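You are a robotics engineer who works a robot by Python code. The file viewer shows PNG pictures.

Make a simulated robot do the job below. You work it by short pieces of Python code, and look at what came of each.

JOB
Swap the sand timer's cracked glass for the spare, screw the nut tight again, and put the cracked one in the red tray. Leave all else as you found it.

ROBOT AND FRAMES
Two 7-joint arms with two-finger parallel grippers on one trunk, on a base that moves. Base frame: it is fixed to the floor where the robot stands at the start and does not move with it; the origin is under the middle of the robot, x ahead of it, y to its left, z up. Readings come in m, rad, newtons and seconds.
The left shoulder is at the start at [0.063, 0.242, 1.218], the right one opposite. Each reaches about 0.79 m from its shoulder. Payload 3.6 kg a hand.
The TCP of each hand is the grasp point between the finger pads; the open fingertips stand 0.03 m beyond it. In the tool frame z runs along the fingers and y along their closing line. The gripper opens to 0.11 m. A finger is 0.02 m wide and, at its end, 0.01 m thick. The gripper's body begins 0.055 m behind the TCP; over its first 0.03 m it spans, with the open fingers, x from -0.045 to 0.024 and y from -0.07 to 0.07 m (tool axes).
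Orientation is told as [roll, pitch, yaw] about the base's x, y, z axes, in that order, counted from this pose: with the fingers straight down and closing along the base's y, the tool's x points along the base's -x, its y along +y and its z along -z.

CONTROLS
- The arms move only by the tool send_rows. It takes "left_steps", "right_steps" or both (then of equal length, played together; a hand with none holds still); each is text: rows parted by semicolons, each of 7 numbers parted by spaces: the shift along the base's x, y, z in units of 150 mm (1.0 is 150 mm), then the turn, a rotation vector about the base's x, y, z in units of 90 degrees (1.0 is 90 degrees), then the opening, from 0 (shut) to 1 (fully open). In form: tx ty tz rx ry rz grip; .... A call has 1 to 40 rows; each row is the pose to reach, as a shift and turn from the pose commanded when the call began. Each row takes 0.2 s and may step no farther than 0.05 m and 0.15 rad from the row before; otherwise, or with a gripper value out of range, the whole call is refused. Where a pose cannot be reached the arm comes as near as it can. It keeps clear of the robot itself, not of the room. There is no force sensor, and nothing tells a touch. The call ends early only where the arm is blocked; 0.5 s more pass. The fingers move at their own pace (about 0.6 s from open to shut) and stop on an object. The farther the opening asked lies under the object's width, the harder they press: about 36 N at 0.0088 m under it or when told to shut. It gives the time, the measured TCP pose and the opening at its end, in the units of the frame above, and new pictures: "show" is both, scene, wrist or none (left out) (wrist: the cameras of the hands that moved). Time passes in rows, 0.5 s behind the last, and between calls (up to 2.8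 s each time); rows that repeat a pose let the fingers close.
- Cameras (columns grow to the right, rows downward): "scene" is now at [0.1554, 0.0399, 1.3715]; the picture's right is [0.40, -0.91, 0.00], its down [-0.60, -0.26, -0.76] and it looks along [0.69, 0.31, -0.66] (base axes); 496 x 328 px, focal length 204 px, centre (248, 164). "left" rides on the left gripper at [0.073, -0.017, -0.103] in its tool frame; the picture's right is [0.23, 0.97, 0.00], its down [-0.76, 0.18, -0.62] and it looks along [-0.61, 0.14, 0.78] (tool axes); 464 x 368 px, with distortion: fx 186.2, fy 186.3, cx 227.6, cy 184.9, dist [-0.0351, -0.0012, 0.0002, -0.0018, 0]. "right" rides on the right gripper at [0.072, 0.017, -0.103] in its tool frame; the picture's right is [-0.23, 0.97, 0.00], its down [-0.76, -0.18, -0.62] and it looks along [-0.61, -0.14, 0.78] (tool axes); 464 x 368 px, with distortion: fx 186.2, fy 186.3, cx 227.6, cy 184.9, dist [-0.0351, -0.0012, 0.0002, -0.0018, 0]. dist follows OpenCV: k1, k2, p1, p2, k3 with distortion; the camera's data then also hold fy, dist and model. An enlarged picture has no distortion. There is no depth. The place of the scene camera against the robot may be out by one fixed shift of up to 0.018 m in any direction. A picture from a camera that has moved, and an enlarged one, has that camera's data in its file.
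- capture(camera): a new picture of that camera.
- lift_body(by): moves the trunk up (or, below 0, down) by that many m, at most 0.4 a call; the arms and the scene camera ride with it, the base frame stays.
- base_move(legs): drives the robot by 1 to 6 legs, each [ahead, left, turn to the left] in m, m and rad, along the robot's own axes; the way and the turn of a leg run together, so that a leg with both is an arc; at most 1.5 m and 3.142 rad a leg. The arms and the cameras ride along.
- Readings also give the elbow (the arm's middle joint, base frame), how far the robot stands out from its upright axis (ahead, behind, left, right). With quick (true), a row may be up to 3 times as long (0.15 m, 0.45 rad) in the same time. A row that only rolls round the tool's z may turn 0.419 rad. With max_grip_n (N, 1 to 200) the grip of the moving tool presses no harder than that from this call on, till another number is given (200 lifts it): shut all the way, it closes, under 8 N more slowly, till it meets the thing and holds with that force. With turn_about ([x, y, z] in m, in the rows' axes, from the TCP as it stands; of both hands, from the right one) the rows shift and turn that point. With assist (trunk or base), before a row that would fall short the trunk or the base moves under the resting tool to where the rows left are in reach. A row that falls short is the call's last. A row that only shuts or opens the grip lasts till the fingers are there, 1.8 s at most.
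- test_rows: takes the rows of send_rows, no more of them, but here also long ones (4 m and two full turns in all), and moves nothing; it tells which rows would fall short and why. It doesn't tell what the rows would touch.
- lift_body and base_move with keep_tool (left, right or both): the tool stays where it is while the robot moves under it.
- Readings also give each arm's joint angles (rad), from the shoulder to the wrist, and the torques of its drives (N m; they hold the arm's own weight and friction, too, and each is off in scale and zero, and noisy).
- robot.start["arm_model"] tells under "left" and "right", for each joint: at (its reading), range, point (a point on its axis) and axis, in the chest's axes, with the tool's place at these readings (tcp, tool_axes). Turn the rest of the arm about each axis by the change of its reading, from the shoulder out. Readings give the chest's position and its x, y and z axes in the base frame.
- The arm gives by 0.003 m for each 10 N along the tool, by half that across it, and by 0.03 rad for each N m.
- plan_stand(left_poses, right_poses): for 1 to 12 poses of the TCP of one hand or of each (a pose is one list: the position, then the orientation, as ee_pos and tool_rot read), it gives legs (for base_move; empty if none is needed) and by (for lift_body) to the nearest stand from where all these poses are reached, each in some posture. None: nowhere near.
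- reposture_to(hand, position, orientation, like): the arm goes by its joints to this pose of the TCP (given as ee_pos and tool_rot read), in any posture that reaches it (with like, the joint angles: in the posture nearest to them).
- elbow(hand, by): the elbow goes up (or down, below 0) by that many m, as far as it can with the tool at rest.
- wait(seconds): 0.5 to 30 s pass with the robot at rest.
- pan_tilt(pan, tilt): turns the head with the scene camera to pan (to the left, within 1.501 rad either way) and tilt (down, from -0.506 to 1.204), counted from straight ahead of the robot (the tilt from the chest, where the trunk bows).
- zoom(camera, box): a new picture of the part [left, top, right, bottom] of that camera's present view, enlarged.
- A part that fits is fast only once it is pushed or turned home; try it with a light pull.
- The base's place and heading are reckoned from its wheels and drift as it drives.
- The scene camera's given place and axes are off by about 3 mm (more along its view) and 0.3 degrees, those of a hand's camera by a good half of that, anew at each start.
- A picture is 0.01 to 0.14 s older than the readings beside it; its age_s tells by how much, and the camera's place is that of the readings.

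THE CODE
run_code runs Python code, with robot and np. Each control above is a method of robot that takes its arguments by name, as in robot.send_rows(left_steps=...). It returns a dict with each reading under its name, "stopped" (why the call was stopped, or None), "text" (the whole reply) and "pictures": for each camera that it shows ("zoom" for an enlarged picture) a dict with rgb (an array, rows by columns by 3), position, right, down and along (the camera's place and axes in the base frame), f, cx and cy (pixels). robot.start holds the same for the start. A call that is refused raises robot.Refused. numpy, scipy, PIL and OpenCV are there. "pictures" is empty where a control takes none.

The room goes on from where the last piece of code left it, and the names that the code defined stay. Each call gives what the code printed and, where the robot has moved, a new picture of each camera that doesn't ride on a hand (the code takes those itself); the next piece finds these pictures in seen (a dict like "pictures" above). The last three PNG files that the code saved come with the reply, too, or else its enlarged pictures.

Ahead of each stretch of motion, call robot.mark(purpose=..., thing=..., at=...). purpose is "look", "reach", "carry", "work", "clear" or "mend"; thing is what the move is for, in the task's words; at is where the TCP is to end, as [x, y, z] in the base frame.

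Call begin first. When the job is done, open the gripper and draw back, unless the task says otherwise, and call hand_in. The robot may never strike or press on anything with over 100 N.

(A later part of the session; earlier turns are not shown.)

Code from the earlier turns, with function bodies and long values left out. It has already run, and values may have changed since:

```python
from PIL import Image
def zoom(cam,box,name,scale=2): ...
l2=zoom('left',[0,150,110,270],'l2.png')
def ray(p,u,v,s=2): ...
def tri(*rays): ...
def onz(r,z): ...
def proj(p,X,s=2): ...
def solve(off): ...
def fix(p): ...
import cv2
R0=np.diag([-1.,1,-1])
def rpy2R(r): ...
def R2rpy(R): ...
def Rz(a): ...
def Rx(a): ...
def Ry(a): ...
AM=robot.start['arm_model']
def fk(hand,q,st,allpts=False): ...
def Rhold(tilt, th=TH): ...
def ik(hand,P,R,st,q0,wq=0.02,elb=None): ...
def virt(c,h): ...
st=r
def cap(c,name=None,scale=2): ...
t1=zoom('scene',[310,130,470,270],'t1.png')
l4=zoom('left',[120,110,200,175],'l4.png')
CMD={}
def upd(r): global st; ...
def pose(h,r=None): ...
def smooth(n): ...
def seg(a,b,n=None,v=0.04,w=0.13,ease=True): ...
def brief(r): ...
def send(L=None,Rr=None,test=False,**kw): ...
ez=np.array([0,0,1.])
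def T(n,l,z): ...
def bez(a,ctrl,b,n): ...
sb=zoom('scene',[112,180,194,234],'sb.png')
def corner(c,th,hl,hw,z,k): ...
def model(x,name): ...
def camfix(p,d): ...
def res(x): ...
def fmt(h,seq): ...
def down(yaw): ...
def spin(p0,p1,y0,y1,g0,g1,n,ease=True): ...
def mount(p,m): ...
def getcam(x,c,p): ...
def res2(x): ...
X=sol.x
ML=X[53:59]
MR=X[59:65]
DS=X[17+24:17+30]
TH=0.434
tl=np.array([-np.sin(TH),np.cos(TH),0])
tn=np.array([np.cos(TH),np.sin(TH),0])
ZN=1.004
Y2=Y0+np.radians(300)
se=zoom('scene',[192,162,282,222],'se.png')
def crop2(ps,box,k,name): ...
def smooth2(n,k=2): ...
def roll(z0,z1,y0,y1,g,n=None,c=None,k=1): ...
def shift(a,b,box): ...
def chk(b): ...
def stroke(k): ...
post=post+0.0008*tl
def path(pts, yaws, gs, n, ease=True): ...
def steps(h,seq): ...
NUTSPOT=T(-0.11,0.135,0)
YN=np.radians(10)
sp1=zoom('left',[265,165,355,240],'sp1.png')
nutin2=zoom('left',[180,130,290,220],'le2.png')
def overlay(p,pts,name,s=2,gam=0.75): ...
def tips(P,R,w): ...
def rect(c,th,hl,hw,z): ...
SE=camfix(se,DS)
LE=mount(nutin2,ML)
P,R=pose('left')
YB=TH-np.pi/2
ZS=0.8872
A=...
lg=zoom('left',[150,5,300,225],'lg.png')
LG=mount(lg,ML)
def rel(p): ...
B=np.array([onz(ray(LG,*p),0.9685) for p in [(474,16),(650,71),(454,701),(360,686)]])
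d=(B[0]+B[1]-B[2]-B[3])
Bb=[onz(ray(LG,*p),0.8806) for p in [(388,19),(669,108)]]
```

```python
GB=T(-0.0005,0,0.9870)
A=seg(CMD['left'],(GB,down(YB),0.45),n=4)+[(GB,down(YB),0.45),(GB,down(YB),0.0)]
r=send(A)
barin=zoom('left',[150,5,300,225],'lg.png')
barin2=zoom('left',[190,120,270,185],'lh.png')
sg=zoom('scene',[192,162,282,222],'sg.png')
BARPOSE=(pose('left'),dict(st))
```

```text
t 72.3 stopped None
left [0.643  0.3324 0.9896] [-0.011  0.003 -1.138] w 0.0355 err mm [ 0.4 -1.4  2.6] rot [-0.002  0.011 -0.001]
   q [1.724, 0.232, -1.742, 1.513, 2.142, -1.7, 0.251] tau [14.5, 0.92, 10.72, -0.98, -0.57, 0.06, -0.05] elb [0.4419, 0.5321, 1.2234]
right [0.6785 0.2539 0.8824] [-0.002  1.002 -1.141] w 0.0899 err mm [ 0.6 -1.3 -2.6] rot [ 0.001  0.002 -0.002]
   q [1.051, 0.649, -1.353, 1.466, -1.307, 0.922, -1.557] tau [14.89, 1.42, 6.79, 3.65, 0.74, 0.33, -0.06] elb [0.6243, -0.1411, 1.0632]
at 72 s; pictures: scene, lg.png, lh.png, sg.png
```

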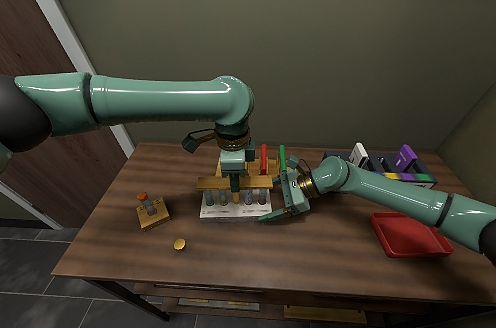

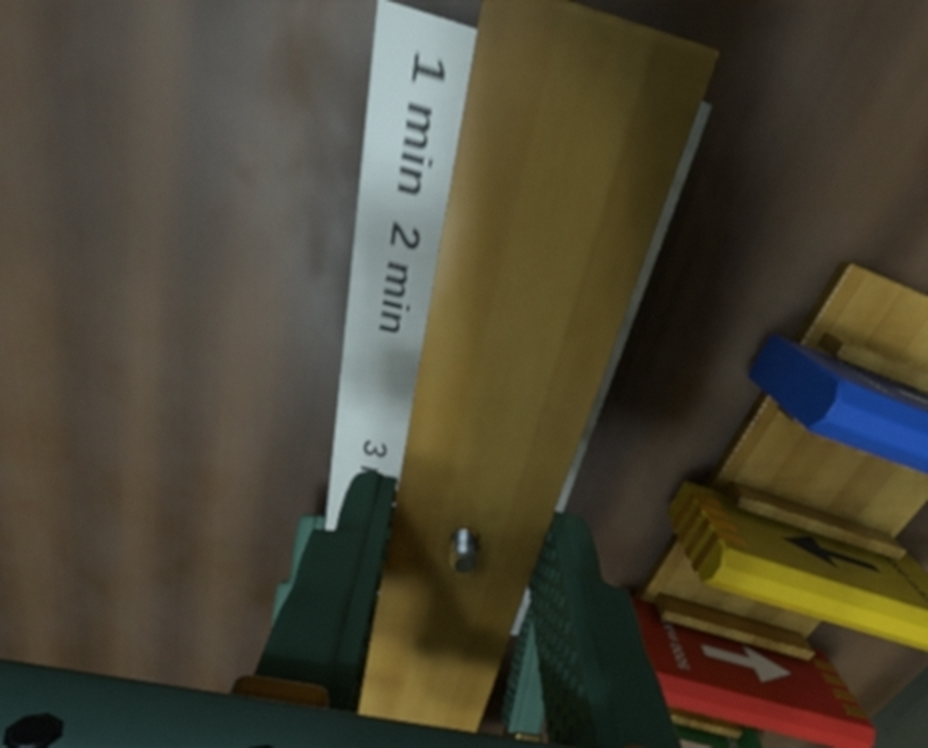

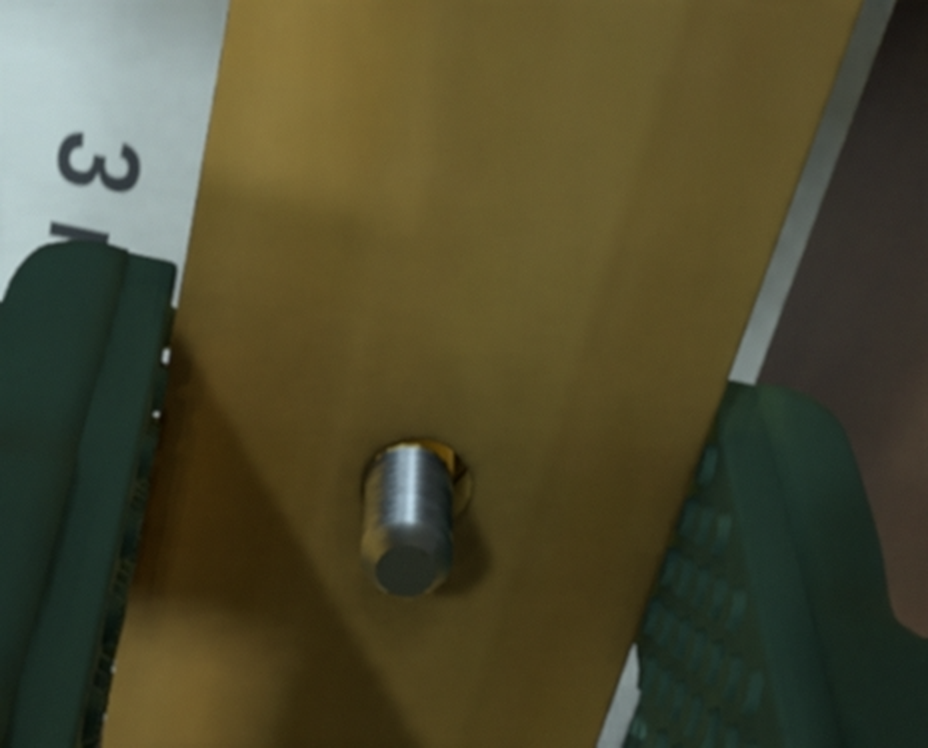

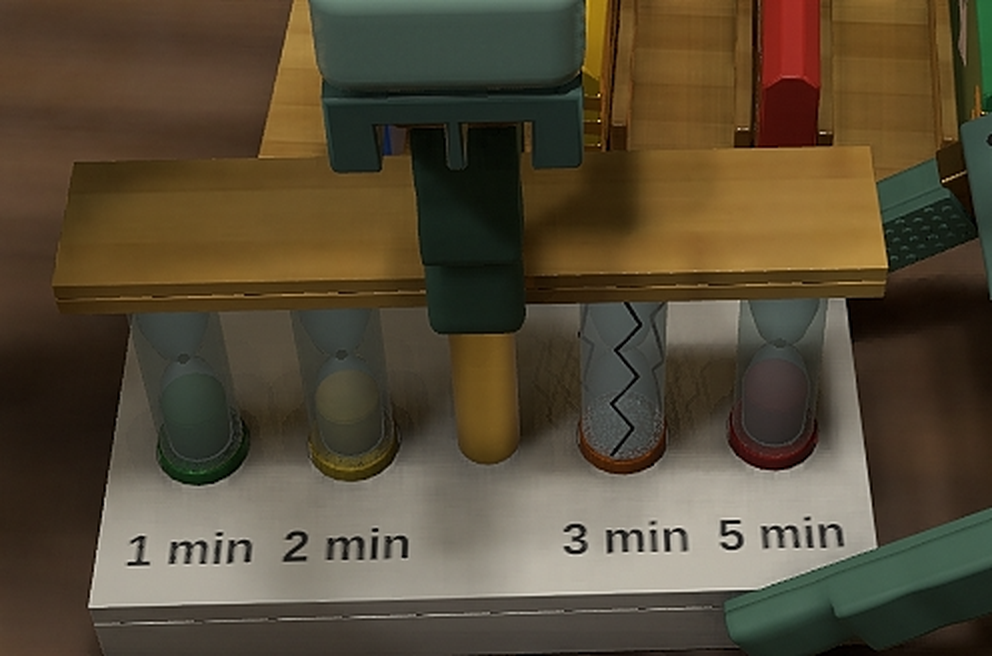

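```python
GB=T(-0.0013,0,0.9870)
robot.mark(purpose='carry',thing="timer's top bar (off the stud)",at=[float(x) for x in GB+[0,0,0.032]])
A=[(GB+[0,0,dz],down(YB),0) for dz in (0.0005,0.003,0.007,0.012,0.018,0.025,0.030,0.032)]
r=send(A)
barup=zoom('left',[150,5,300,225],'lg.png')
barup2=zoom('left',[190,120,270,185],'lh.png')
sgu=zoom('scene',[192,150,282,222],'sg.png')
cr=cap('right')
```

```text
t 74.3 stopped None
left [0.6428 0.3332 1.0221] [-0.005  0.004 -1.137] w 0.0355 err mm [ 0.9 -0.3  3.1] rot [ 0.002  0.006 -0.   ]
   q [1.789, 0.243, -1.726, 1.532, 2.213, -1.742, 0.274] tau [13.41, 1.06, 10.41, -0.58, 0.12, 0.06, -0.08] elb [0.4369, 0.5351, 1.247]
right [0.6784 0.2539 0.8824] [-0.002  1.002 -1.141] w 0.0899 err mm [ 0.5 -1.3 -2.6] rot [ 0.001  0.002 -0.002]
   q [1.049, 0.651, -1.353, 1.466, -1.307, 0.92, -1.559] tau [14.6, 1.67, 7.12, 3.26, 0.71, 0.02, -0.13] elb [0.6243, -0.1411, 1.0632]
at 74 s; pictures: scene, lh.png, sg.png, right.png
```

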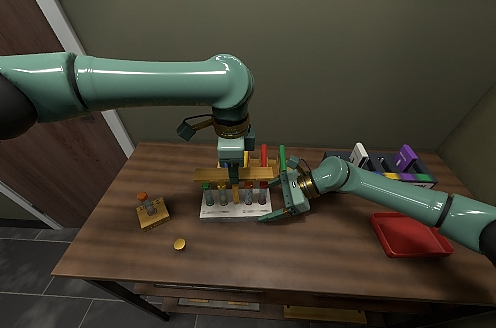

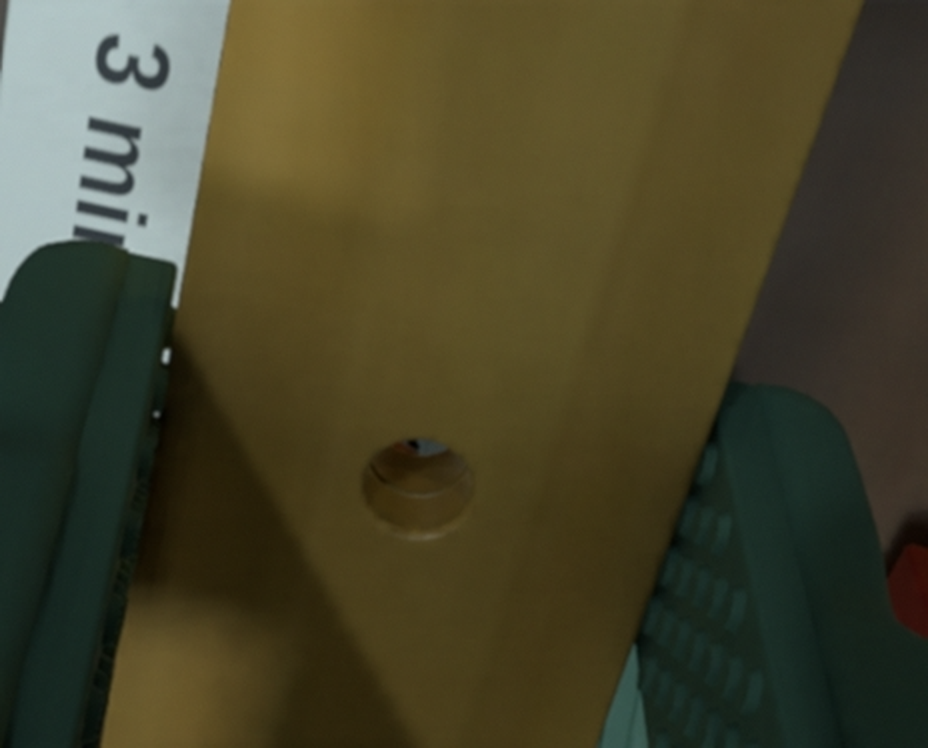

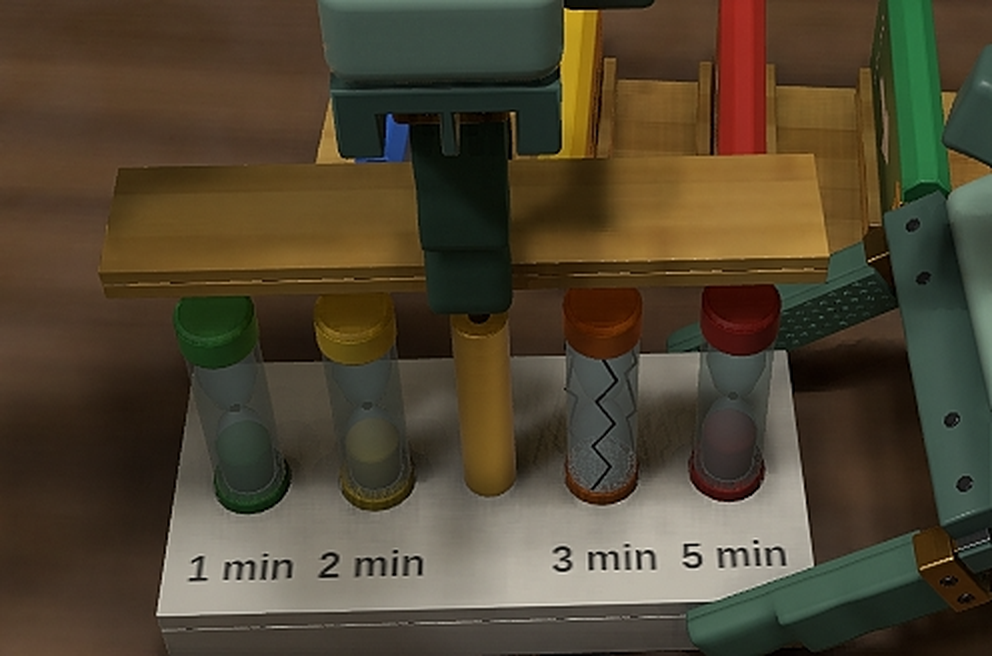

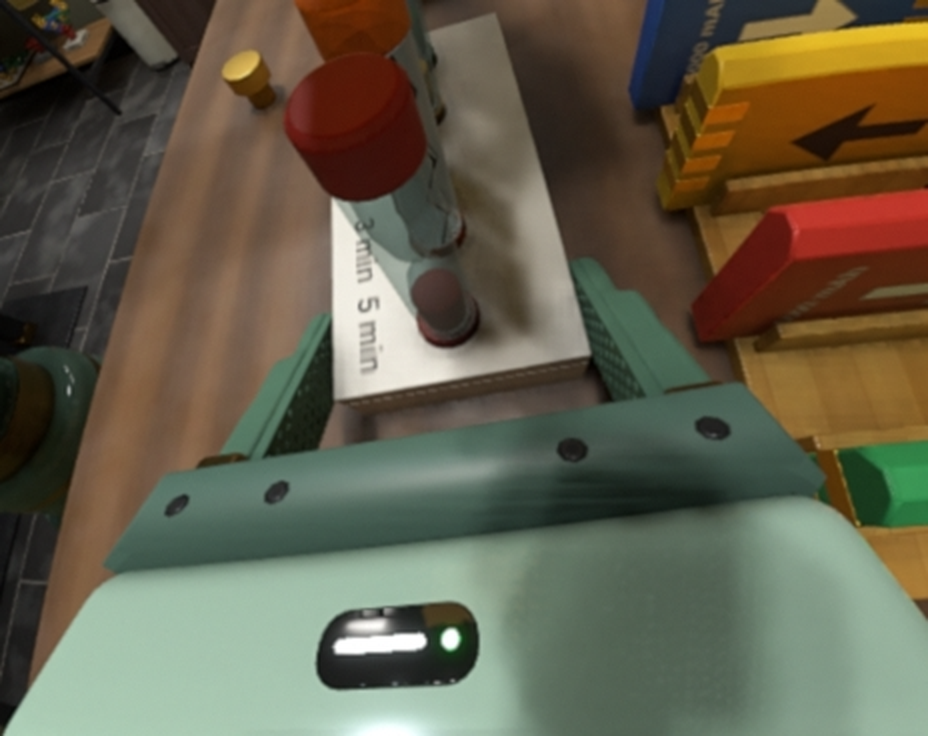

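```python
BARSPOT=T(-0.122,0.0,0);ZBS=0.8795
robot.mark(purpose='carry',thing="timer's top bar (to the bench)",at=[float(x) for x in BARSPOT+[0,0,ZBS]])
p=CMD['left'][0]
A=path([p,p+[0,0,0.004]-0.05*tn,BARSPOT+[0,0,1.01],BARSPOT+[0,0,0.92],BARSPOT+[0,0,ZBS+0.006]],[YB]*5,[0]*5,12)
A+=[(BARSPOT+[0,0,ZBS+0.002],down(YB),0),(BARSPOT+[0,0,ZBS],down(YB),0)]
print(steps('left',A),[rel(a[0]).round(3) for a in A]);_=send(A,test=True)
r=send(A)
bard=zoom('left',[150,5,300,225],'lg.png')
bard2=zoom('left',[190,120,270,185],'lh.png')
sgu=zoom('scene',[170,160,300,280],'sg.png')
cr=cap('right')
```

```text
(np.float64(0.024654060389570628), np.float64(2.117518381967148e-16)) [array([-0.013, -0.   ,  1.02 ]), array([-0.029,  0.   ,  1.02 ]), array([-0.048, -0.   ,  1.02 ]), array([-0.069, -0.   ,  1.019]), array([-0.093, -0.   ,  1.015]), array([-0.113, -0.   ,  1.001]), array([-0.121, -0.   ,  0.978]), array([-0.122, -0.   ,  0.954]), array([-0.122, -0.   ,  0.932]), array([-0.122, -0.   ,  0.913]), array([-0.122,  0.   ,  0.897]), array([-0.122, -0.   ,  0.886]), array([-0.122, -0.   ,  0.882]), array([-0.122, -0.   ,  0.88 ])]
every row is in reach
t 77.4 stopped None
left [0.5319 0.2808 0.8835] [-0.007  0.001 -1.137] w 0.0355 err mm [-0.5 -1.9  4. ] rot [-0.002  0.007 -0.   ]
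   q [1.538, 0.255, -1.899, 1.885, 1.758, -1.517, 0.593] tau [10.9, -0.32, 8.6, 1.28, 0.21, 0.12, -0.06] elb [0.4277, 0.5345, 1.1642]
right [0.6784 0.2538 0.8824] [-0.002  1.002 -1.141] w 0.0899 err mm [ 0.5 -1.4 -2.6] rot [ 0.001  0.002 -0.002]
   q [1.047, 0.648, -1.353, 1.461, -1.306, 0.922, -1.562] tau [15.5, 1.53, 6.8, 3.46, 0.49, -0.14, 0.23] elb [0.6242, -0.141, 1.068]
at 77 s; pictures: scene, lh.png, sg.png, right.png
```

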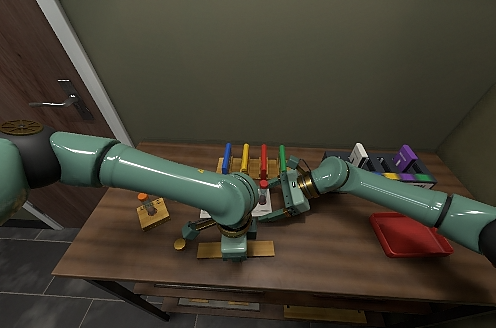

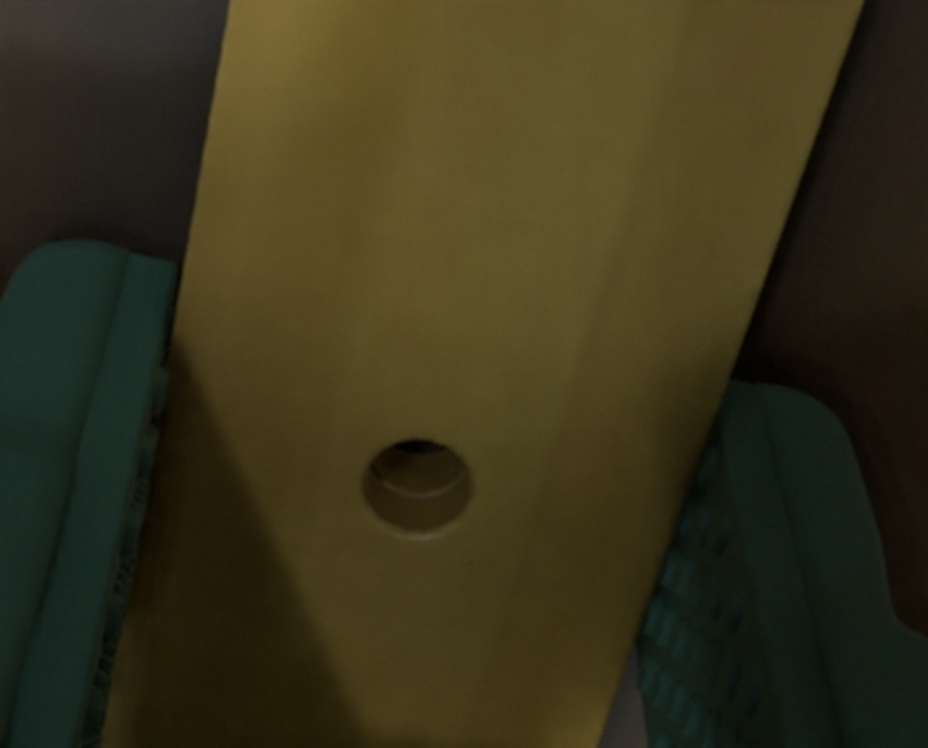

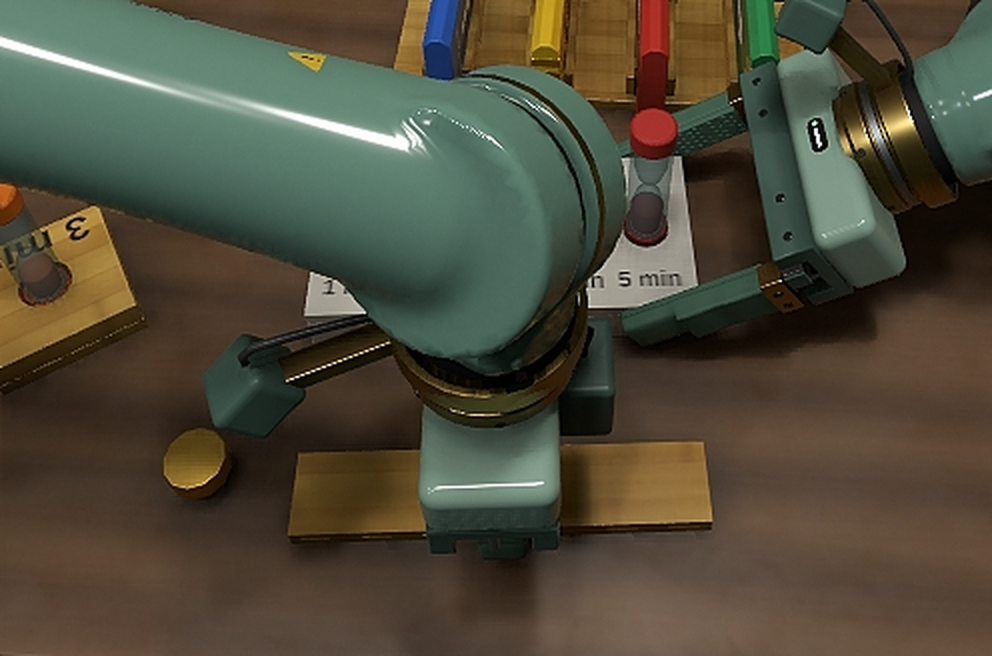

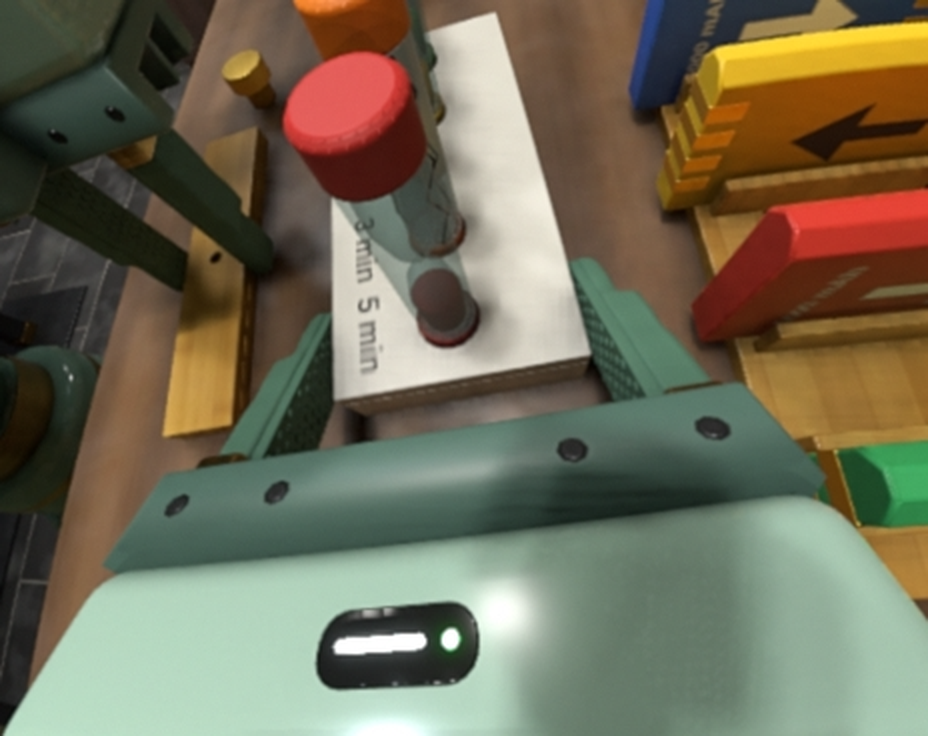

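```python
SP1=mount(sp1,ML);L4=getcam(X,'l3',l4);SB=camfix(sb,DS)
c3=tri(ray(SP1,668,211),ray(L4,516,155),ray(SB,356,587));c4=tri(ray(SP1,792,585),ray(L4,697,490),ray(SB,292,341));c2=tri(ray(L4,179,274),ray(SB,686,433))
print(c3,c4,c2,'bottom',tri(ray(SP1,586,94),ray(L4,546,116),ray(SB,394,634)))
zb=(c3[0][2]+c4[0][2])/2
print('hole',onz(ray(SP1,434,520),zb),onz(ray(SB,485,388),zb),(c2[0]+c4[0])/2)
SPARE=(onz(ray(SP1,434,520),zb)+onz(ray(SB,485,388),zb))/2
print('top',tri(ray(SB,362,190),(SPARE,ez)))
T1=camfix(t1,DS)
for zz in (0.875,0.88): print([rel(onz(ray(T1,*p),zz)).round(4) for p in [(412,385),(668,383),(802,574),(520,586)]])
print('floor',[rel(onz(ray(T1,*p),0.855)).round(4) for p in [(440,412),(640,405),(752,570)]],'bottom',rel(onz(ray(T1,495,598),0.8524)),rel(onz(ray(T1,778,594),0.8524)))
L2=mount(l2,ML)
t2=zoom('scene',[360,200,470,270],'t2.png')
```

```text
(array([0.4812, 0.5232, 0.8739]), [0.0011, 0.0009, 0.0011]) (array([0.5215, 0.5795, 0.874 ]), [0.001, 0.0008, 0.0013]) (array([0.5384, 0.4826, 0.8723]), [0.0002, 0.0002]) bottom (array([0.4813, 0.5231, 0.8528]), [0.0012, 0.0007, 0.0013])
hole [0.5297 0.5328 0.8739] [0.5298 0.53   0.8739] [0.53   0.531  0.8732]
top (array([0.5302, 0.5312, 0.9472]), [0.0005, 0.0005])
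[array([-0.0417, -0.3645,  0.875 ]), array([-0.0453, -0.5119,  0.875 ]), array([-0.1527, -0.5087,  0.875 ]), array([-0.1537, -0.3661,  0.875 ])]
[array([-0.0445, -0.361 ,  0.88  ]), array([-0.0482, -0.5068,  0.88  ]), array([-0.1545, -0.5037,  0.88  ]), array([-0.1554, -0.3625,  0.88  ])]
floor [array([-0.0483, -0.3869,  0.855 ]), array([-0.0478, -0.5064,  0.855 ]), array([-0.143 , -0.5046,  0.855 ])] bottom [-0.1514 -0.3663  0.8524] [-0.1543 -0.5119  0.8524]
at 77 s; pictures: t2.png
```

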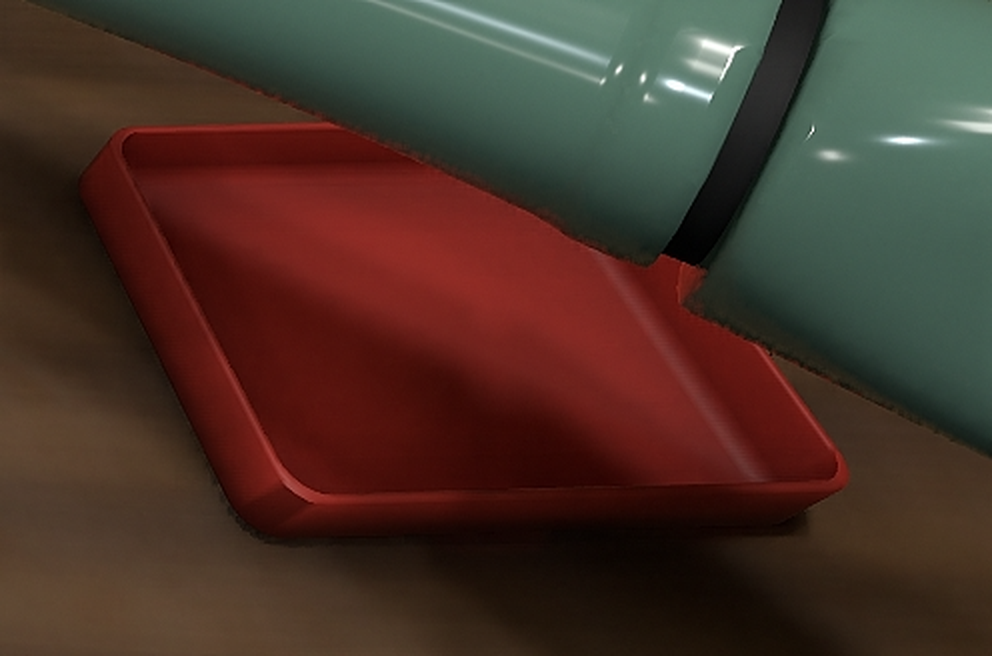

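```python
qR=np.array(st['right_joint angles']);qL=np.array(st['left_joint angles'])
def Rt(tilt,th): return Rz(th)@Rx(tilt)@Rz(-np.pi/2)@R0
Rp=Rt(np.radians(50),TH);cap3=T(0,-0.034,0.958)
for e in (1.1,1.2): print('pick',*ik('right',cap3-0.022*Rp[:,2],Rp,st,qR,0.002,e))
TC=T(-0.099,-0.438,0.866)
for dy in (0,20,35,50,90):
    R=Rt(np.radians(-40),TH+np.radians(dy));d=Rz(TH+np.radians(dy))@np.array([0,-1,0])
    P=TC-0.036*d-0.022*R[:,2]
    for e in (1.05,1.15,1.25): print(dy,*ik('right',P,R,st,qR,0.002,e))
```

```text
pick [ 1.2058  0.6092 -1.2935  1.6536 -1.6526  1.0666 -1.1088] 1.479062630282175e-07 1.5563433124693389e-06 [ 0.6465 -0.1226  1.1   ]
pick [ 1.6549  0.5947 -1.9249  1.6537 -0.9802  0.6454 -1.2608] 1.7074728717473485e-07 1.098987292170455e-06 [ 0.6716 -0.1082  1.1999]
0 [ 1.5925  0.8641 -2.1149  1.9689 -2.8623  2.0911 -1.0471] 0.00020996060234664265 0.001475395604065784 [ 0.6487 -0.1928  1.1829]
0 [ 1.5941  0.8639 -2.1171  1.9699 -2.8623  2.0905 -1.0456] 5.262833305630982e-05 0.0003703272504123258 [ 0.6488 -0.1928  1.1832]
0 [ 1.9013  0.6452 -2.5631  1.9704 -2.462   1.6738 -0.6854] 3.3489356127795323e-07 3.0276194018515133e-06 [ 0.6666 -0.135   1.25  ]
20 [ 1.8643  0.8011 -2.551   2.1698 -2.8623  1.7624 -0.878 ] 0.000357550210036318 0.003445243111779418 [ 0.655  -0.1811  1.2353]
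20 [ 1.8674  0.7989 -2.556   2.1713 -2.8623  1.7596 -0.873 ] 0.00016671093202247415 0.0016071115167863668 [ 0.6552 -0.1806  1.236 ]
20 [ 1.8738  0.7932 -2.5656  2.1727 -2.8582  1.7521 -0.8632] 2.288813498315554e-05 7.771126245731317e-05 [ 0.6556 -0.1791  1.2375]
35 [ 1.9134  0.8982 -2.5656  2.2143 -2.8623  1.6428 -1.0956] 0.012179652080281737 0.13349879340677132 [ 0.6428 -0.2096  1.2414]
35 [ 1.9138  0.8984 -2.5656  2.2146 -2.8623  1.643  -1.0959] 0.01223622108429545 0.13336427059199024 [ 0.6427 -0.2096  1.2415]
35 [ 1.9142  0.8986 -2.5656  2.2149 -2.8623  1.6432 -1.0961] 0.012294186195715933 0.1332294207061455 [ 0.6427 -0.2097  1.2416]
50 [ 1.9825  1.1572 -2.5656  2.2583 -2.8623  1.4207 -1.4524] 0.019263344391862218 0.23198229108925839 [ 0.5997 -0.2769  1.2363]
50 [ 1.9826  1.1562 -2.5656  2.2583 -2.8623  1.4216 -1.4518] 0.019334457165876017 0.2318312708122841 [ 0.5998 -0.2767  1.2364]
50 [ 1.9826  1.1552 -2.5656  2.2583 -2.8623  1.4225 -1.4512] 0.01940603749983583 0.2316808687504518 [ 0.6    -0.2765  1.2364]
90 [ 2.0093  1.8563 -2.5656  2.2517 -2.8623  0.6736 -2.39  ] 0.004882796865697688 0.032973840554459025 [ 0.4231 -0.3786  1.173 ]
90 [ 2.0087  1.8548 -2.5656  2.2511 -2.8623  0.6732 -2.3885] 0.004742430380606729 0.03345801878921404 [ 0.4236 -0.3785  1.1732]
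90 [ 2.0082  1.8533 -2.5656  2.2506 -2.8623  0.6728 -2.3871] 0.004606176771895959 0.03393927599546192 [ 0.424  -0.3785  1.1734]
at 77 s; pictures: none, as the robot has not moved
```

```python
lo,hi=np.array(AM['right']['range']).T
for tilt in (-40,-35):
  for dy in (0,-15,-30,-45,-180):
    R=Rt(np.radians(tilt),TH+np.radians(dy));d=Rz(TH+np.radians(dy))@np.array([0,-1,0])
    P=TC-0.036*d-0.022*R[:,2]
    for e in (1.12,1.2):
        q0=qR.copy()
        if dy<-100:q0[6]=1.5
        q,a,b,el=ik('right',P,R,st,q0,0.002,e);print(tilt,dy,q.round(2),round(a,4),round(b,3),el.round(2),'margin',np.minimum(q-lo,hi-q).min().round(2))
```

```text
-40 0 [ 1.59  0.86 -2.12  1.97 -2.86  2.09 -1.05] 0.0001 0.001 [ 0.65 -0.19  1.18] margin 0.0
-40 0 [ 1.68  0.82 -2.24  1.97 -2.76  1.99 -0.95] 0.0 0.0 [ 0.65 -0.18  1.2 ] margin 0.1
-40 -15 [ 1.46  0.84 -1.9   1.79 -2.86  2.26 -1.09] 0.0001 0.0 [ 0.65 -0.19  1.16] margin 0.0
-40 -15 [ 1.68  0.76 -2.21  1.8  -2.56  2.   -0.87] 0.0 0.0 [ 0.66 -0.16  1.2 ] margin 0.3
-40 -30 [ 1.38  0.81 -1.74  1.61 -2.86  2.39 -1.11] 0.0 0.0 [ 0.65 -0.18  1.14] margin 0.0
-40 -30 [ 1.68  0.72 -2.2   1.61 -2.37  1.99 -0.8 ] 0.0 0.0 [ 0.66 -0.15  1.2 ] margin 0.36
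-40 -45 [ 1.32  0.78 -1.62  1.42 -2.86  2.49 -1.11] 0.0 0.0 [ 0.65 -0.17  1.13] margin 0.0
-40 -45 [ 1.68  0.68 -2.23  1.42 -2.18  1.98 -0.74] 0.0 0.0 [ 0.67 -0.14  1.2 ] margin 0.34
-40 -180 [ 0.57  1.23 -0.7   1.24 -1.62  1.72  0.74] 0.0 0.0 [ 0.54 -0.31  1.12] margin 1.14
-40 -180 [ 1.68  1.27 -2.27  1.24 -0.93  1.38  0.62] 0.0 0.0 [ 0.58 -0.3   1.2 ] margin 0.29
-35 0 [ 1.53  0.95 -1.99  1.99 -2.86  2.06 -1.11] 0.0001 0.001 [ 0.64 -0.22  1.17] margin 0.0
-35 0 [ 1.68  0.89 -2.19  1.99 -2.72  1.92 -0.97] 0.0 0.0 [ 0.65 -0.2   1.2 ] margin 0.14
-35 -15 [ 1.4   0.91 -1.78  1.83 -2.86  2.22 -1.12] 0.0 0.0 [ 0.64 -0.21  1.15] margin 0.0
-35 -15 [ 1.68  0.83 -2.16  1.83 -2.55  1.94 -0.87] 0.0 0.0 [ 0.65 -0.18  1.2 ] margin 0.32
-35 -30 [ 1.32  0.87 -1.63  1.66 -2.86  2.35 -1.11] 0.0 0.0 [ 0.64 -0.2   1.14] margin 0.0
-35 -30 [ 1.68  0.79 -2.15  1.66 -2.38  1.94 -0.78] 0.0 0.0 [ 0.66 -0.17  1.2 ] margin 0.42
-35 -45 [ 1.26  0.83 -1.51  1.49 -2.86  2.44 -1.08] 0.0 0.0 [ 0.64 -0.19  1.13] margin 0.0
-35 -45 [ 1.68  0.75 -2.16  1.49 -2.21  1.93 -0.71] 0.0 0.0 [ 0.66 -0.16  1.2 ] margin 0.41
-35 -180 [ 0.5   1.24 -0.6   1.33 -1.72  1.69  0.84] 0.0 0.0 [ 0.53 -0.32  1.12] margin 1.14
-35 -180 [ 1.66  1.32 -2.16  1.33 -1.09  1.32  0.78] 0.0 0.0 [ 0.57 -0.31  1.2 ] margin 0.4
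at 77 s; pictures: none, as the robot has not moved
```

```python
ZBS=0.8785
robot.mark(purpose='clear',thing="timer's top bar",at=[float(x) for x in BARSPOT+[0,0,0.93]])
r=send([(BARSPOT+[0,0,ZBS],down(YB),0),(BARSPOT+[0,0,ZBS],down(YB),0),(BARSPOT+[0,0,ZBS],down(YB),0.47)])
barrel=zoom('left',[190,120,270,185],'lh.png')
SP=np.array([0.5300,0.5312,0.])
Ls=path([CMD['left'][0],T(-0.122,0,0.93),T(-0.115,0.10,1.0),SP+[0,0,1.025],SP+[0,0,1.0]],[YB]*5,[0.47,0.47,0.45,0.42,0.42],17)
Rp=Rt(np.radians(50),TH);cap3=T(-0.0005,-0.0345,0.958)
prep=cap3-0.062*Rp[:,2]
h0=CMD['right']
Rs=[(h0[0],h0[1],g) for g in (0.7,0.7,0.7,0.85,0.95,0.95,0.95)]
B=bez((h0[0],h0[1],0.95),[h0[0]+[0,0,0.04]-0.015*tl,prep-0.02*tl],(prep,Rp,0.42),10)
for i,(p,R,g) in enumerate(B): B[i]=(p,R,float(np.interp(p[2],[0.91,0.985],[0.95,0.42])))
Rs+=B
for a,b in zip(Ls,Rs): print(rel(a[0]).round(3),rel(b[0]).round(3),round(b[2],2))
print(steps('left',Ls),steps('right',Rs));_=send(Ls,Rs,test=True)
```

```text
t 78.3 stopped None
left [0.5331 0.2814 0.8798] [-0.001  0.002 -1.139] w 0.0517 err mm [ 0.7 -1.3  1.3] rot [ 0.001  0.002 -0.002]
   q [1.532, 0.253, -1.902, 1.883, 1.745, -1.513, 0.597] tau [10.98, -0.46, 9.25, 1.32, 0.0, 0.13, -0.03] elb [0.4309, 0.535, 1.1633]
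right [0.6783 0.2538 0.8824] [-0.002  1.002 -1.141] w 0.0899 err mm [ 0.4 -1.4 -2.6] rot [ 0.001  0.002 -0.002]
   q [1.047, 0.648, -1.353, 1.463, -1.307, 0.922, -1.56] tau [15.41, 1.43, 6.62, 3.36, 0.37, -0.04, 0.24] elb [0.6242, -0.141, 1.068]
[-0.122  0.001  0.89 ] [-0.002 -0.086  0.885] 0.7
[-0.122  0.003  0.903] [-0.002 -0.086  0.885] 0.7
[-0.121  0.009  0.918] [-0.002 -0.086  0.885] 0.7
[-0.121  0.018  0.935] [-0.002 -0.086  0.885] 0.85
[-0.12   0.032  0.95 ] [-0.002 -0.086  0.885] 0.95
[-0.119  0.049  0.964] [-0.002 -0.086  0.885] 0.95
[-0.116  0.069  0.977] [-0.002 -0.086  0.885] 0.95
[-0.11   0.09   0.988] [-0.002 -0.089  0.893] 0.95
[-0.1    0.111  0.997] [-0.001 -0.092  0.905] 0.95
[-0.089  0.131  1.004] [-0.001 -0.095  0.92 ] 0.88
[-0.076  0.151  1.01 ] [-0.001 -0.097  0.938] 0.75
[-0.063  0.169  1.014] [-0.001 -0.097  0.956] 0.62
[-0.051  0.185  1.016] [-0.001 -0.096  0.973] 0.51
[-0.04   0.2    1.017] [-0.001 -0.093  0.986] 0.42
[-0.03   0.213  1.015] [-0.001 -0.09   0.993] 0.42
[-0.022  0.223  1.01 ] [-0.001 -0.085  0.997] 0.42
[-0.02   0.226  1.   ] [-0.    -0.082  0.998] 0.42
(np.float64(0.024718357913890838), np.float64(3.920685797757547e-16)) (np.float64(0.018485559385338576), np.float64(0.016204466336551992))
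every row is in reach
at 78 s; pictures: scene, lh.png
```

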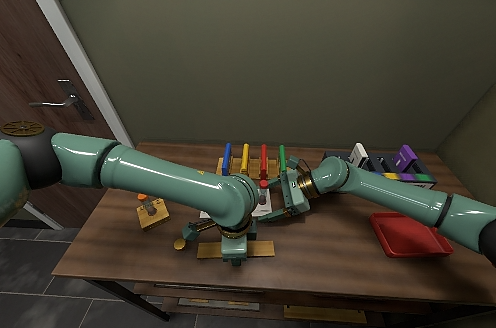

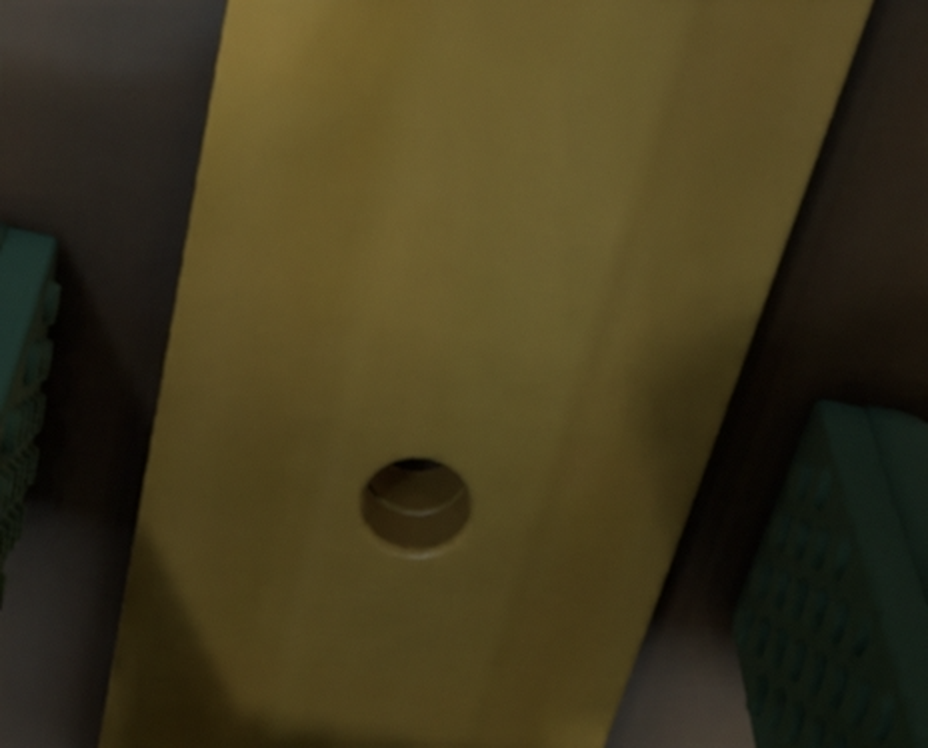

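```python
robot.mark(purpose='reach',thing='cracked glass (right hand) and spare glass (left hand)',at=[float(x) for x in cap3-0.022*Rp[:,2]])
r=send(Ls,Rs)
sh=zoom('scene',[192,160,282,222],'sh.png')
rh=zoom('right',[150,60,310,200],'rh.png')
lh=zoom('left',[170,85,280,185],'lh.png')
```

```text
t 82.6 stopped None
left [0.5306 0.5314 1.0022] [-0.007 -0.003 -1.131] w 0.0465 err mm [0.6 0.2 2.2] rot [-0.006  0.005  0.006]
   q [1.785, 0.916, -1.782, 1.909, 2.11, -1.712, -0.026] tau [10.63, -0.57, 10.08, -0.2, 0.04, 0.12, -0.08] elb [0.2785, 0.6653, 1.236]
right [0.6769 0.2587 0.9995] [-0.009  0.871 -1.141] w 0.0464 err mm [-0.2 -0.7  1.6] rot [-0.004  0.005  0.003]
   q [1.342, 0.716, -1.408, 1.703, -1.482, 1.031, -1.148] tau [15.54, 1.63, 7.88, 2.2, 0.43, -0.28, 0.08] elb [0.6559, -0.1487, 1.1367]
at 83 s; pictures: scene, sh.png, rh.png, lh.png
```

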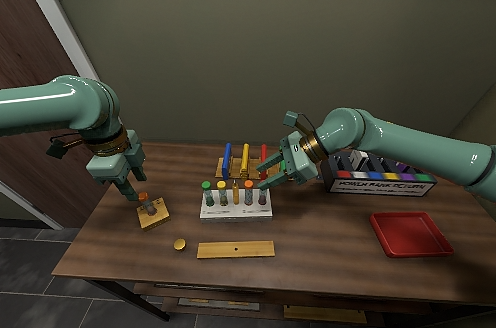

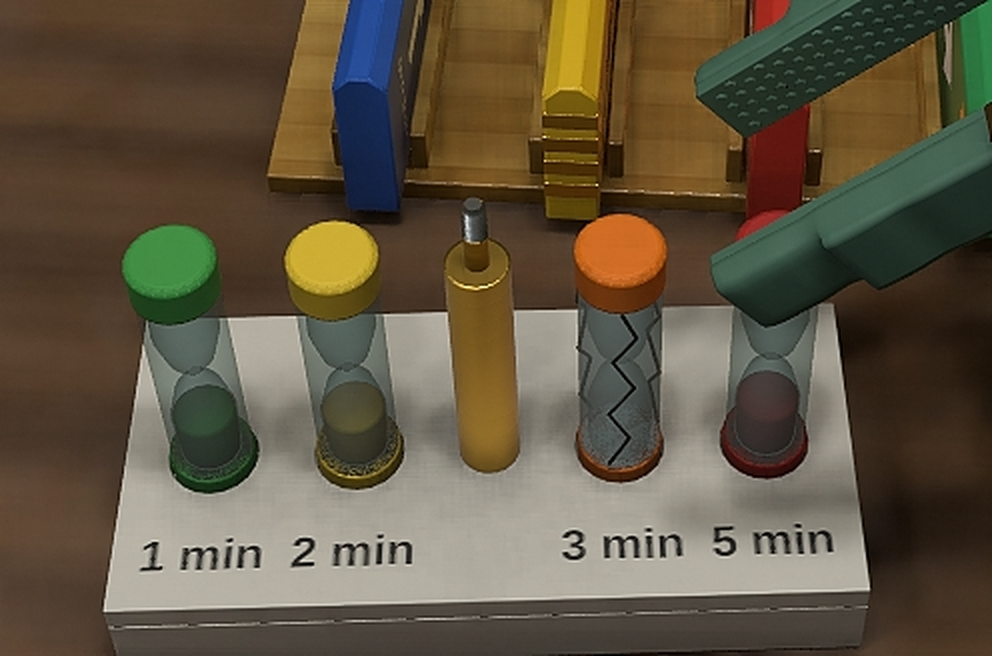

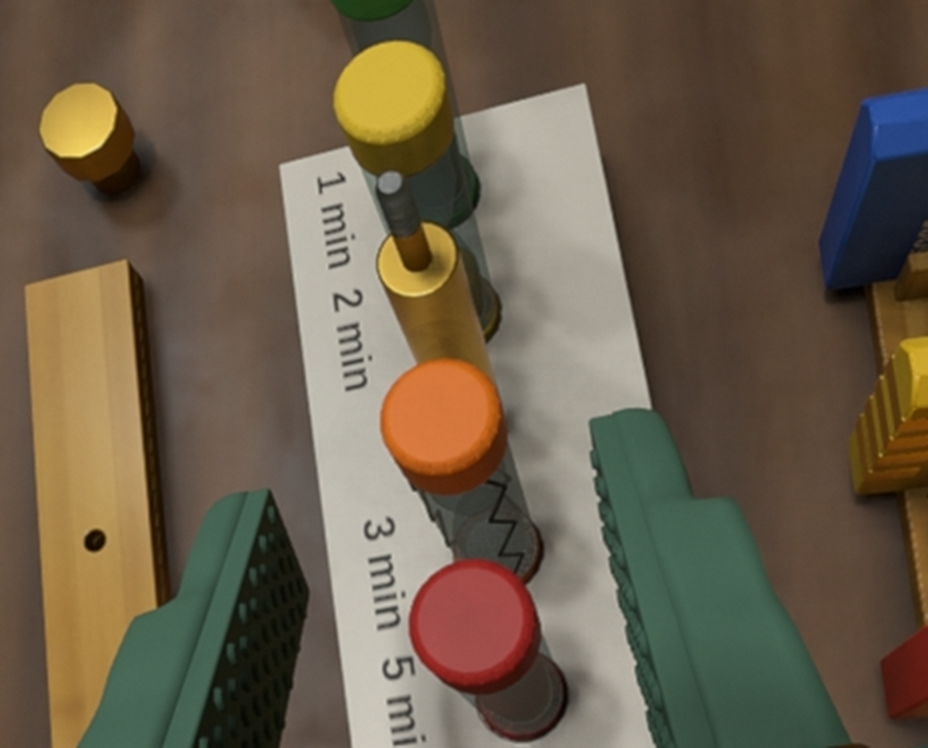

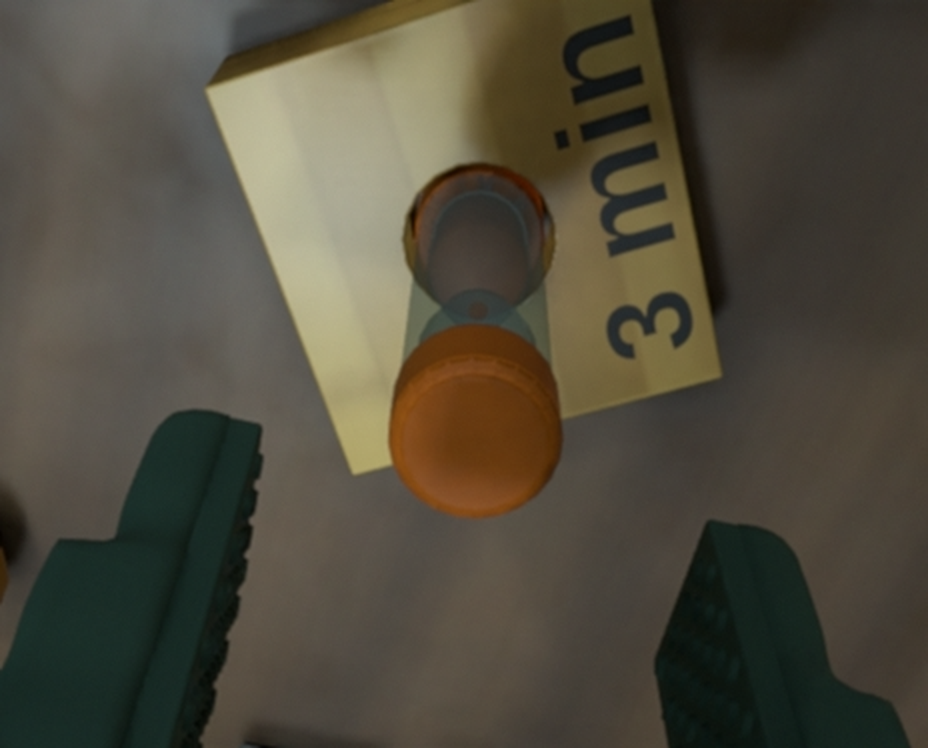

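```python
SH=camfix(sh,DS);RHc=mount(rh,MR);LH=mount(lh,ML)
print('base',rel(onz(ray(SH,104,611),0.8806)),rel(onz(ray(SH,870,590),0.8806)),rel(onz(ray(SH,834,303),0.8806)))
print('base R',rel(onz(ray(RHc,279,165),0.8806)),rel(onz(ray(RHc,584,83),0.8806)))
for n,a,b in [('cap3',(620,249),(442,417)),('cap2',(332,255),(390,92)),('stud',(474,205),(390,182)),('posttop',(477,264),(418,260))]:
    x,e=tri(ray(SH,*a),ray(RHc,*b));print(n,rel(x),e)
print('cap3 R only',[rel(onz(ray(RHc,442,417),z)) for z in (0.960,0.963)],'cap5',rel(onz(ray(RHc,473,622),0.962)))
print('dia',np.linalg.norm(onz(ray(SH,574,252),0.962)-onz(ray(SH,667,252),0.962)))
print('spare hole',onz(ray(LH,479,237),0.8735),'block',(onz(ray(LH,206,89),0.8735)+onz(ray(LH,722,376),0.8735))/2)
print('spare cap',[onz(ray(LH,475,438),z) for z in (0.945,0.948)],tri(ray(LH,475,438),ray(SB,362,190)))
print(pose('left')[0],rel(pose('right')[0]))
```

```text
base [-0.0455  0.0936  0.8806] [-0.0461 -0.0955  0.8806] [ 0.0428 -0.096   0.8806]
base R [-0.0471  0.0929  0.8806] [0.0429 0.093  0.8806]
cap3 [-0.0014 -0.0355  0.9611] [0.0009, 0.0009]
cap2 [-0.0015  0.0322  0.9619] [0.0006, 0.0006]
stud [-0.0019 -0.0016  0.9796] [0.0003, 0.0003]
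posttop [-0.0018 -0.0015  0.9576] [0.0006, 0.0006]
cap3 R only [array([-0.0019, -0.0358,  0.96  ]), array([-0.0016, -0.0373,  0.963 ])] cap5 [-0.0019 -0.0747  0.962 ]
dia 0.02180404037967271
spare hole [0.53   0.5326 0.8735] block [0.5306 0.5321 0.8735]
spare cap [array([0.5313, 0.5311, 0.945 ]), array([0.5304, 0.5322, 0.948 ])] (array([0.5309, 0.5316, 0.9464]), [0.0001, 0.0001])
[0.5306 0.5314 1.0022] [-0.001  -0.0826  0.9995]
at 83 s; pictures: none, as the robot has not moved
```

```python
cap3=T(-0.001,-0.0355,0.9545);gR=cap3-0.0215*Rp[:,2]
gL=np.array([0.5300,0.5318,0.955])
Rs=seg(CMD['right'],(gR,Rp,0.33),n=5)+[(gR,Rp,0.33),(gR,Rp,0.0)]
Ls=seg(CMD['left'],(gL,down(YB),0.33),n=5)+[(gL,down(YB),0.33),(gL,down(YB),0.0)]
r=send(Ls,Rs,max_grip_n=18)
si=zoom('scene',[192,160,282,222],'sh.png')
ri=zoom('right',[150,80,310,220],'rh.png')
li=zoom('left',[170,105,280,205],'lh.png')
```

```text
t 85.6 stopped None
left [0.531  0.5305 0.9579] [-0.007 -0.003 -1.133] w 0.0209 err mm [ 1.  -1.3  2.9] rot [-0.006  0.005  0.004]
   q [1.676, 0.904, -1.789, 1.887, 1.981, -1.621, -0.061] tau [10.6, 0.21, 9.15, 0.47, 0.12, 0.09, -0.05] elb [0.28, 0.6636, 1.2088]
right [0.6634 0.2859 0.9687] [-0.008  0.872 -1.14 ] w 0.0204 err mm [-0.6 -0.6  0.4] rot [-0.003  0.004  0.003]
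   q [1.299, 0.628, -1.435, 1.651, -1.524, 0.965, -1.117] tau [15.84, 0.77, 7.49, 2.54, 0.28, -0.36, 0.09] elb [0.6545, -0.1241, 1.123]
at 86 s; pictures: scene, sh.png, rh.png, lh.png
```

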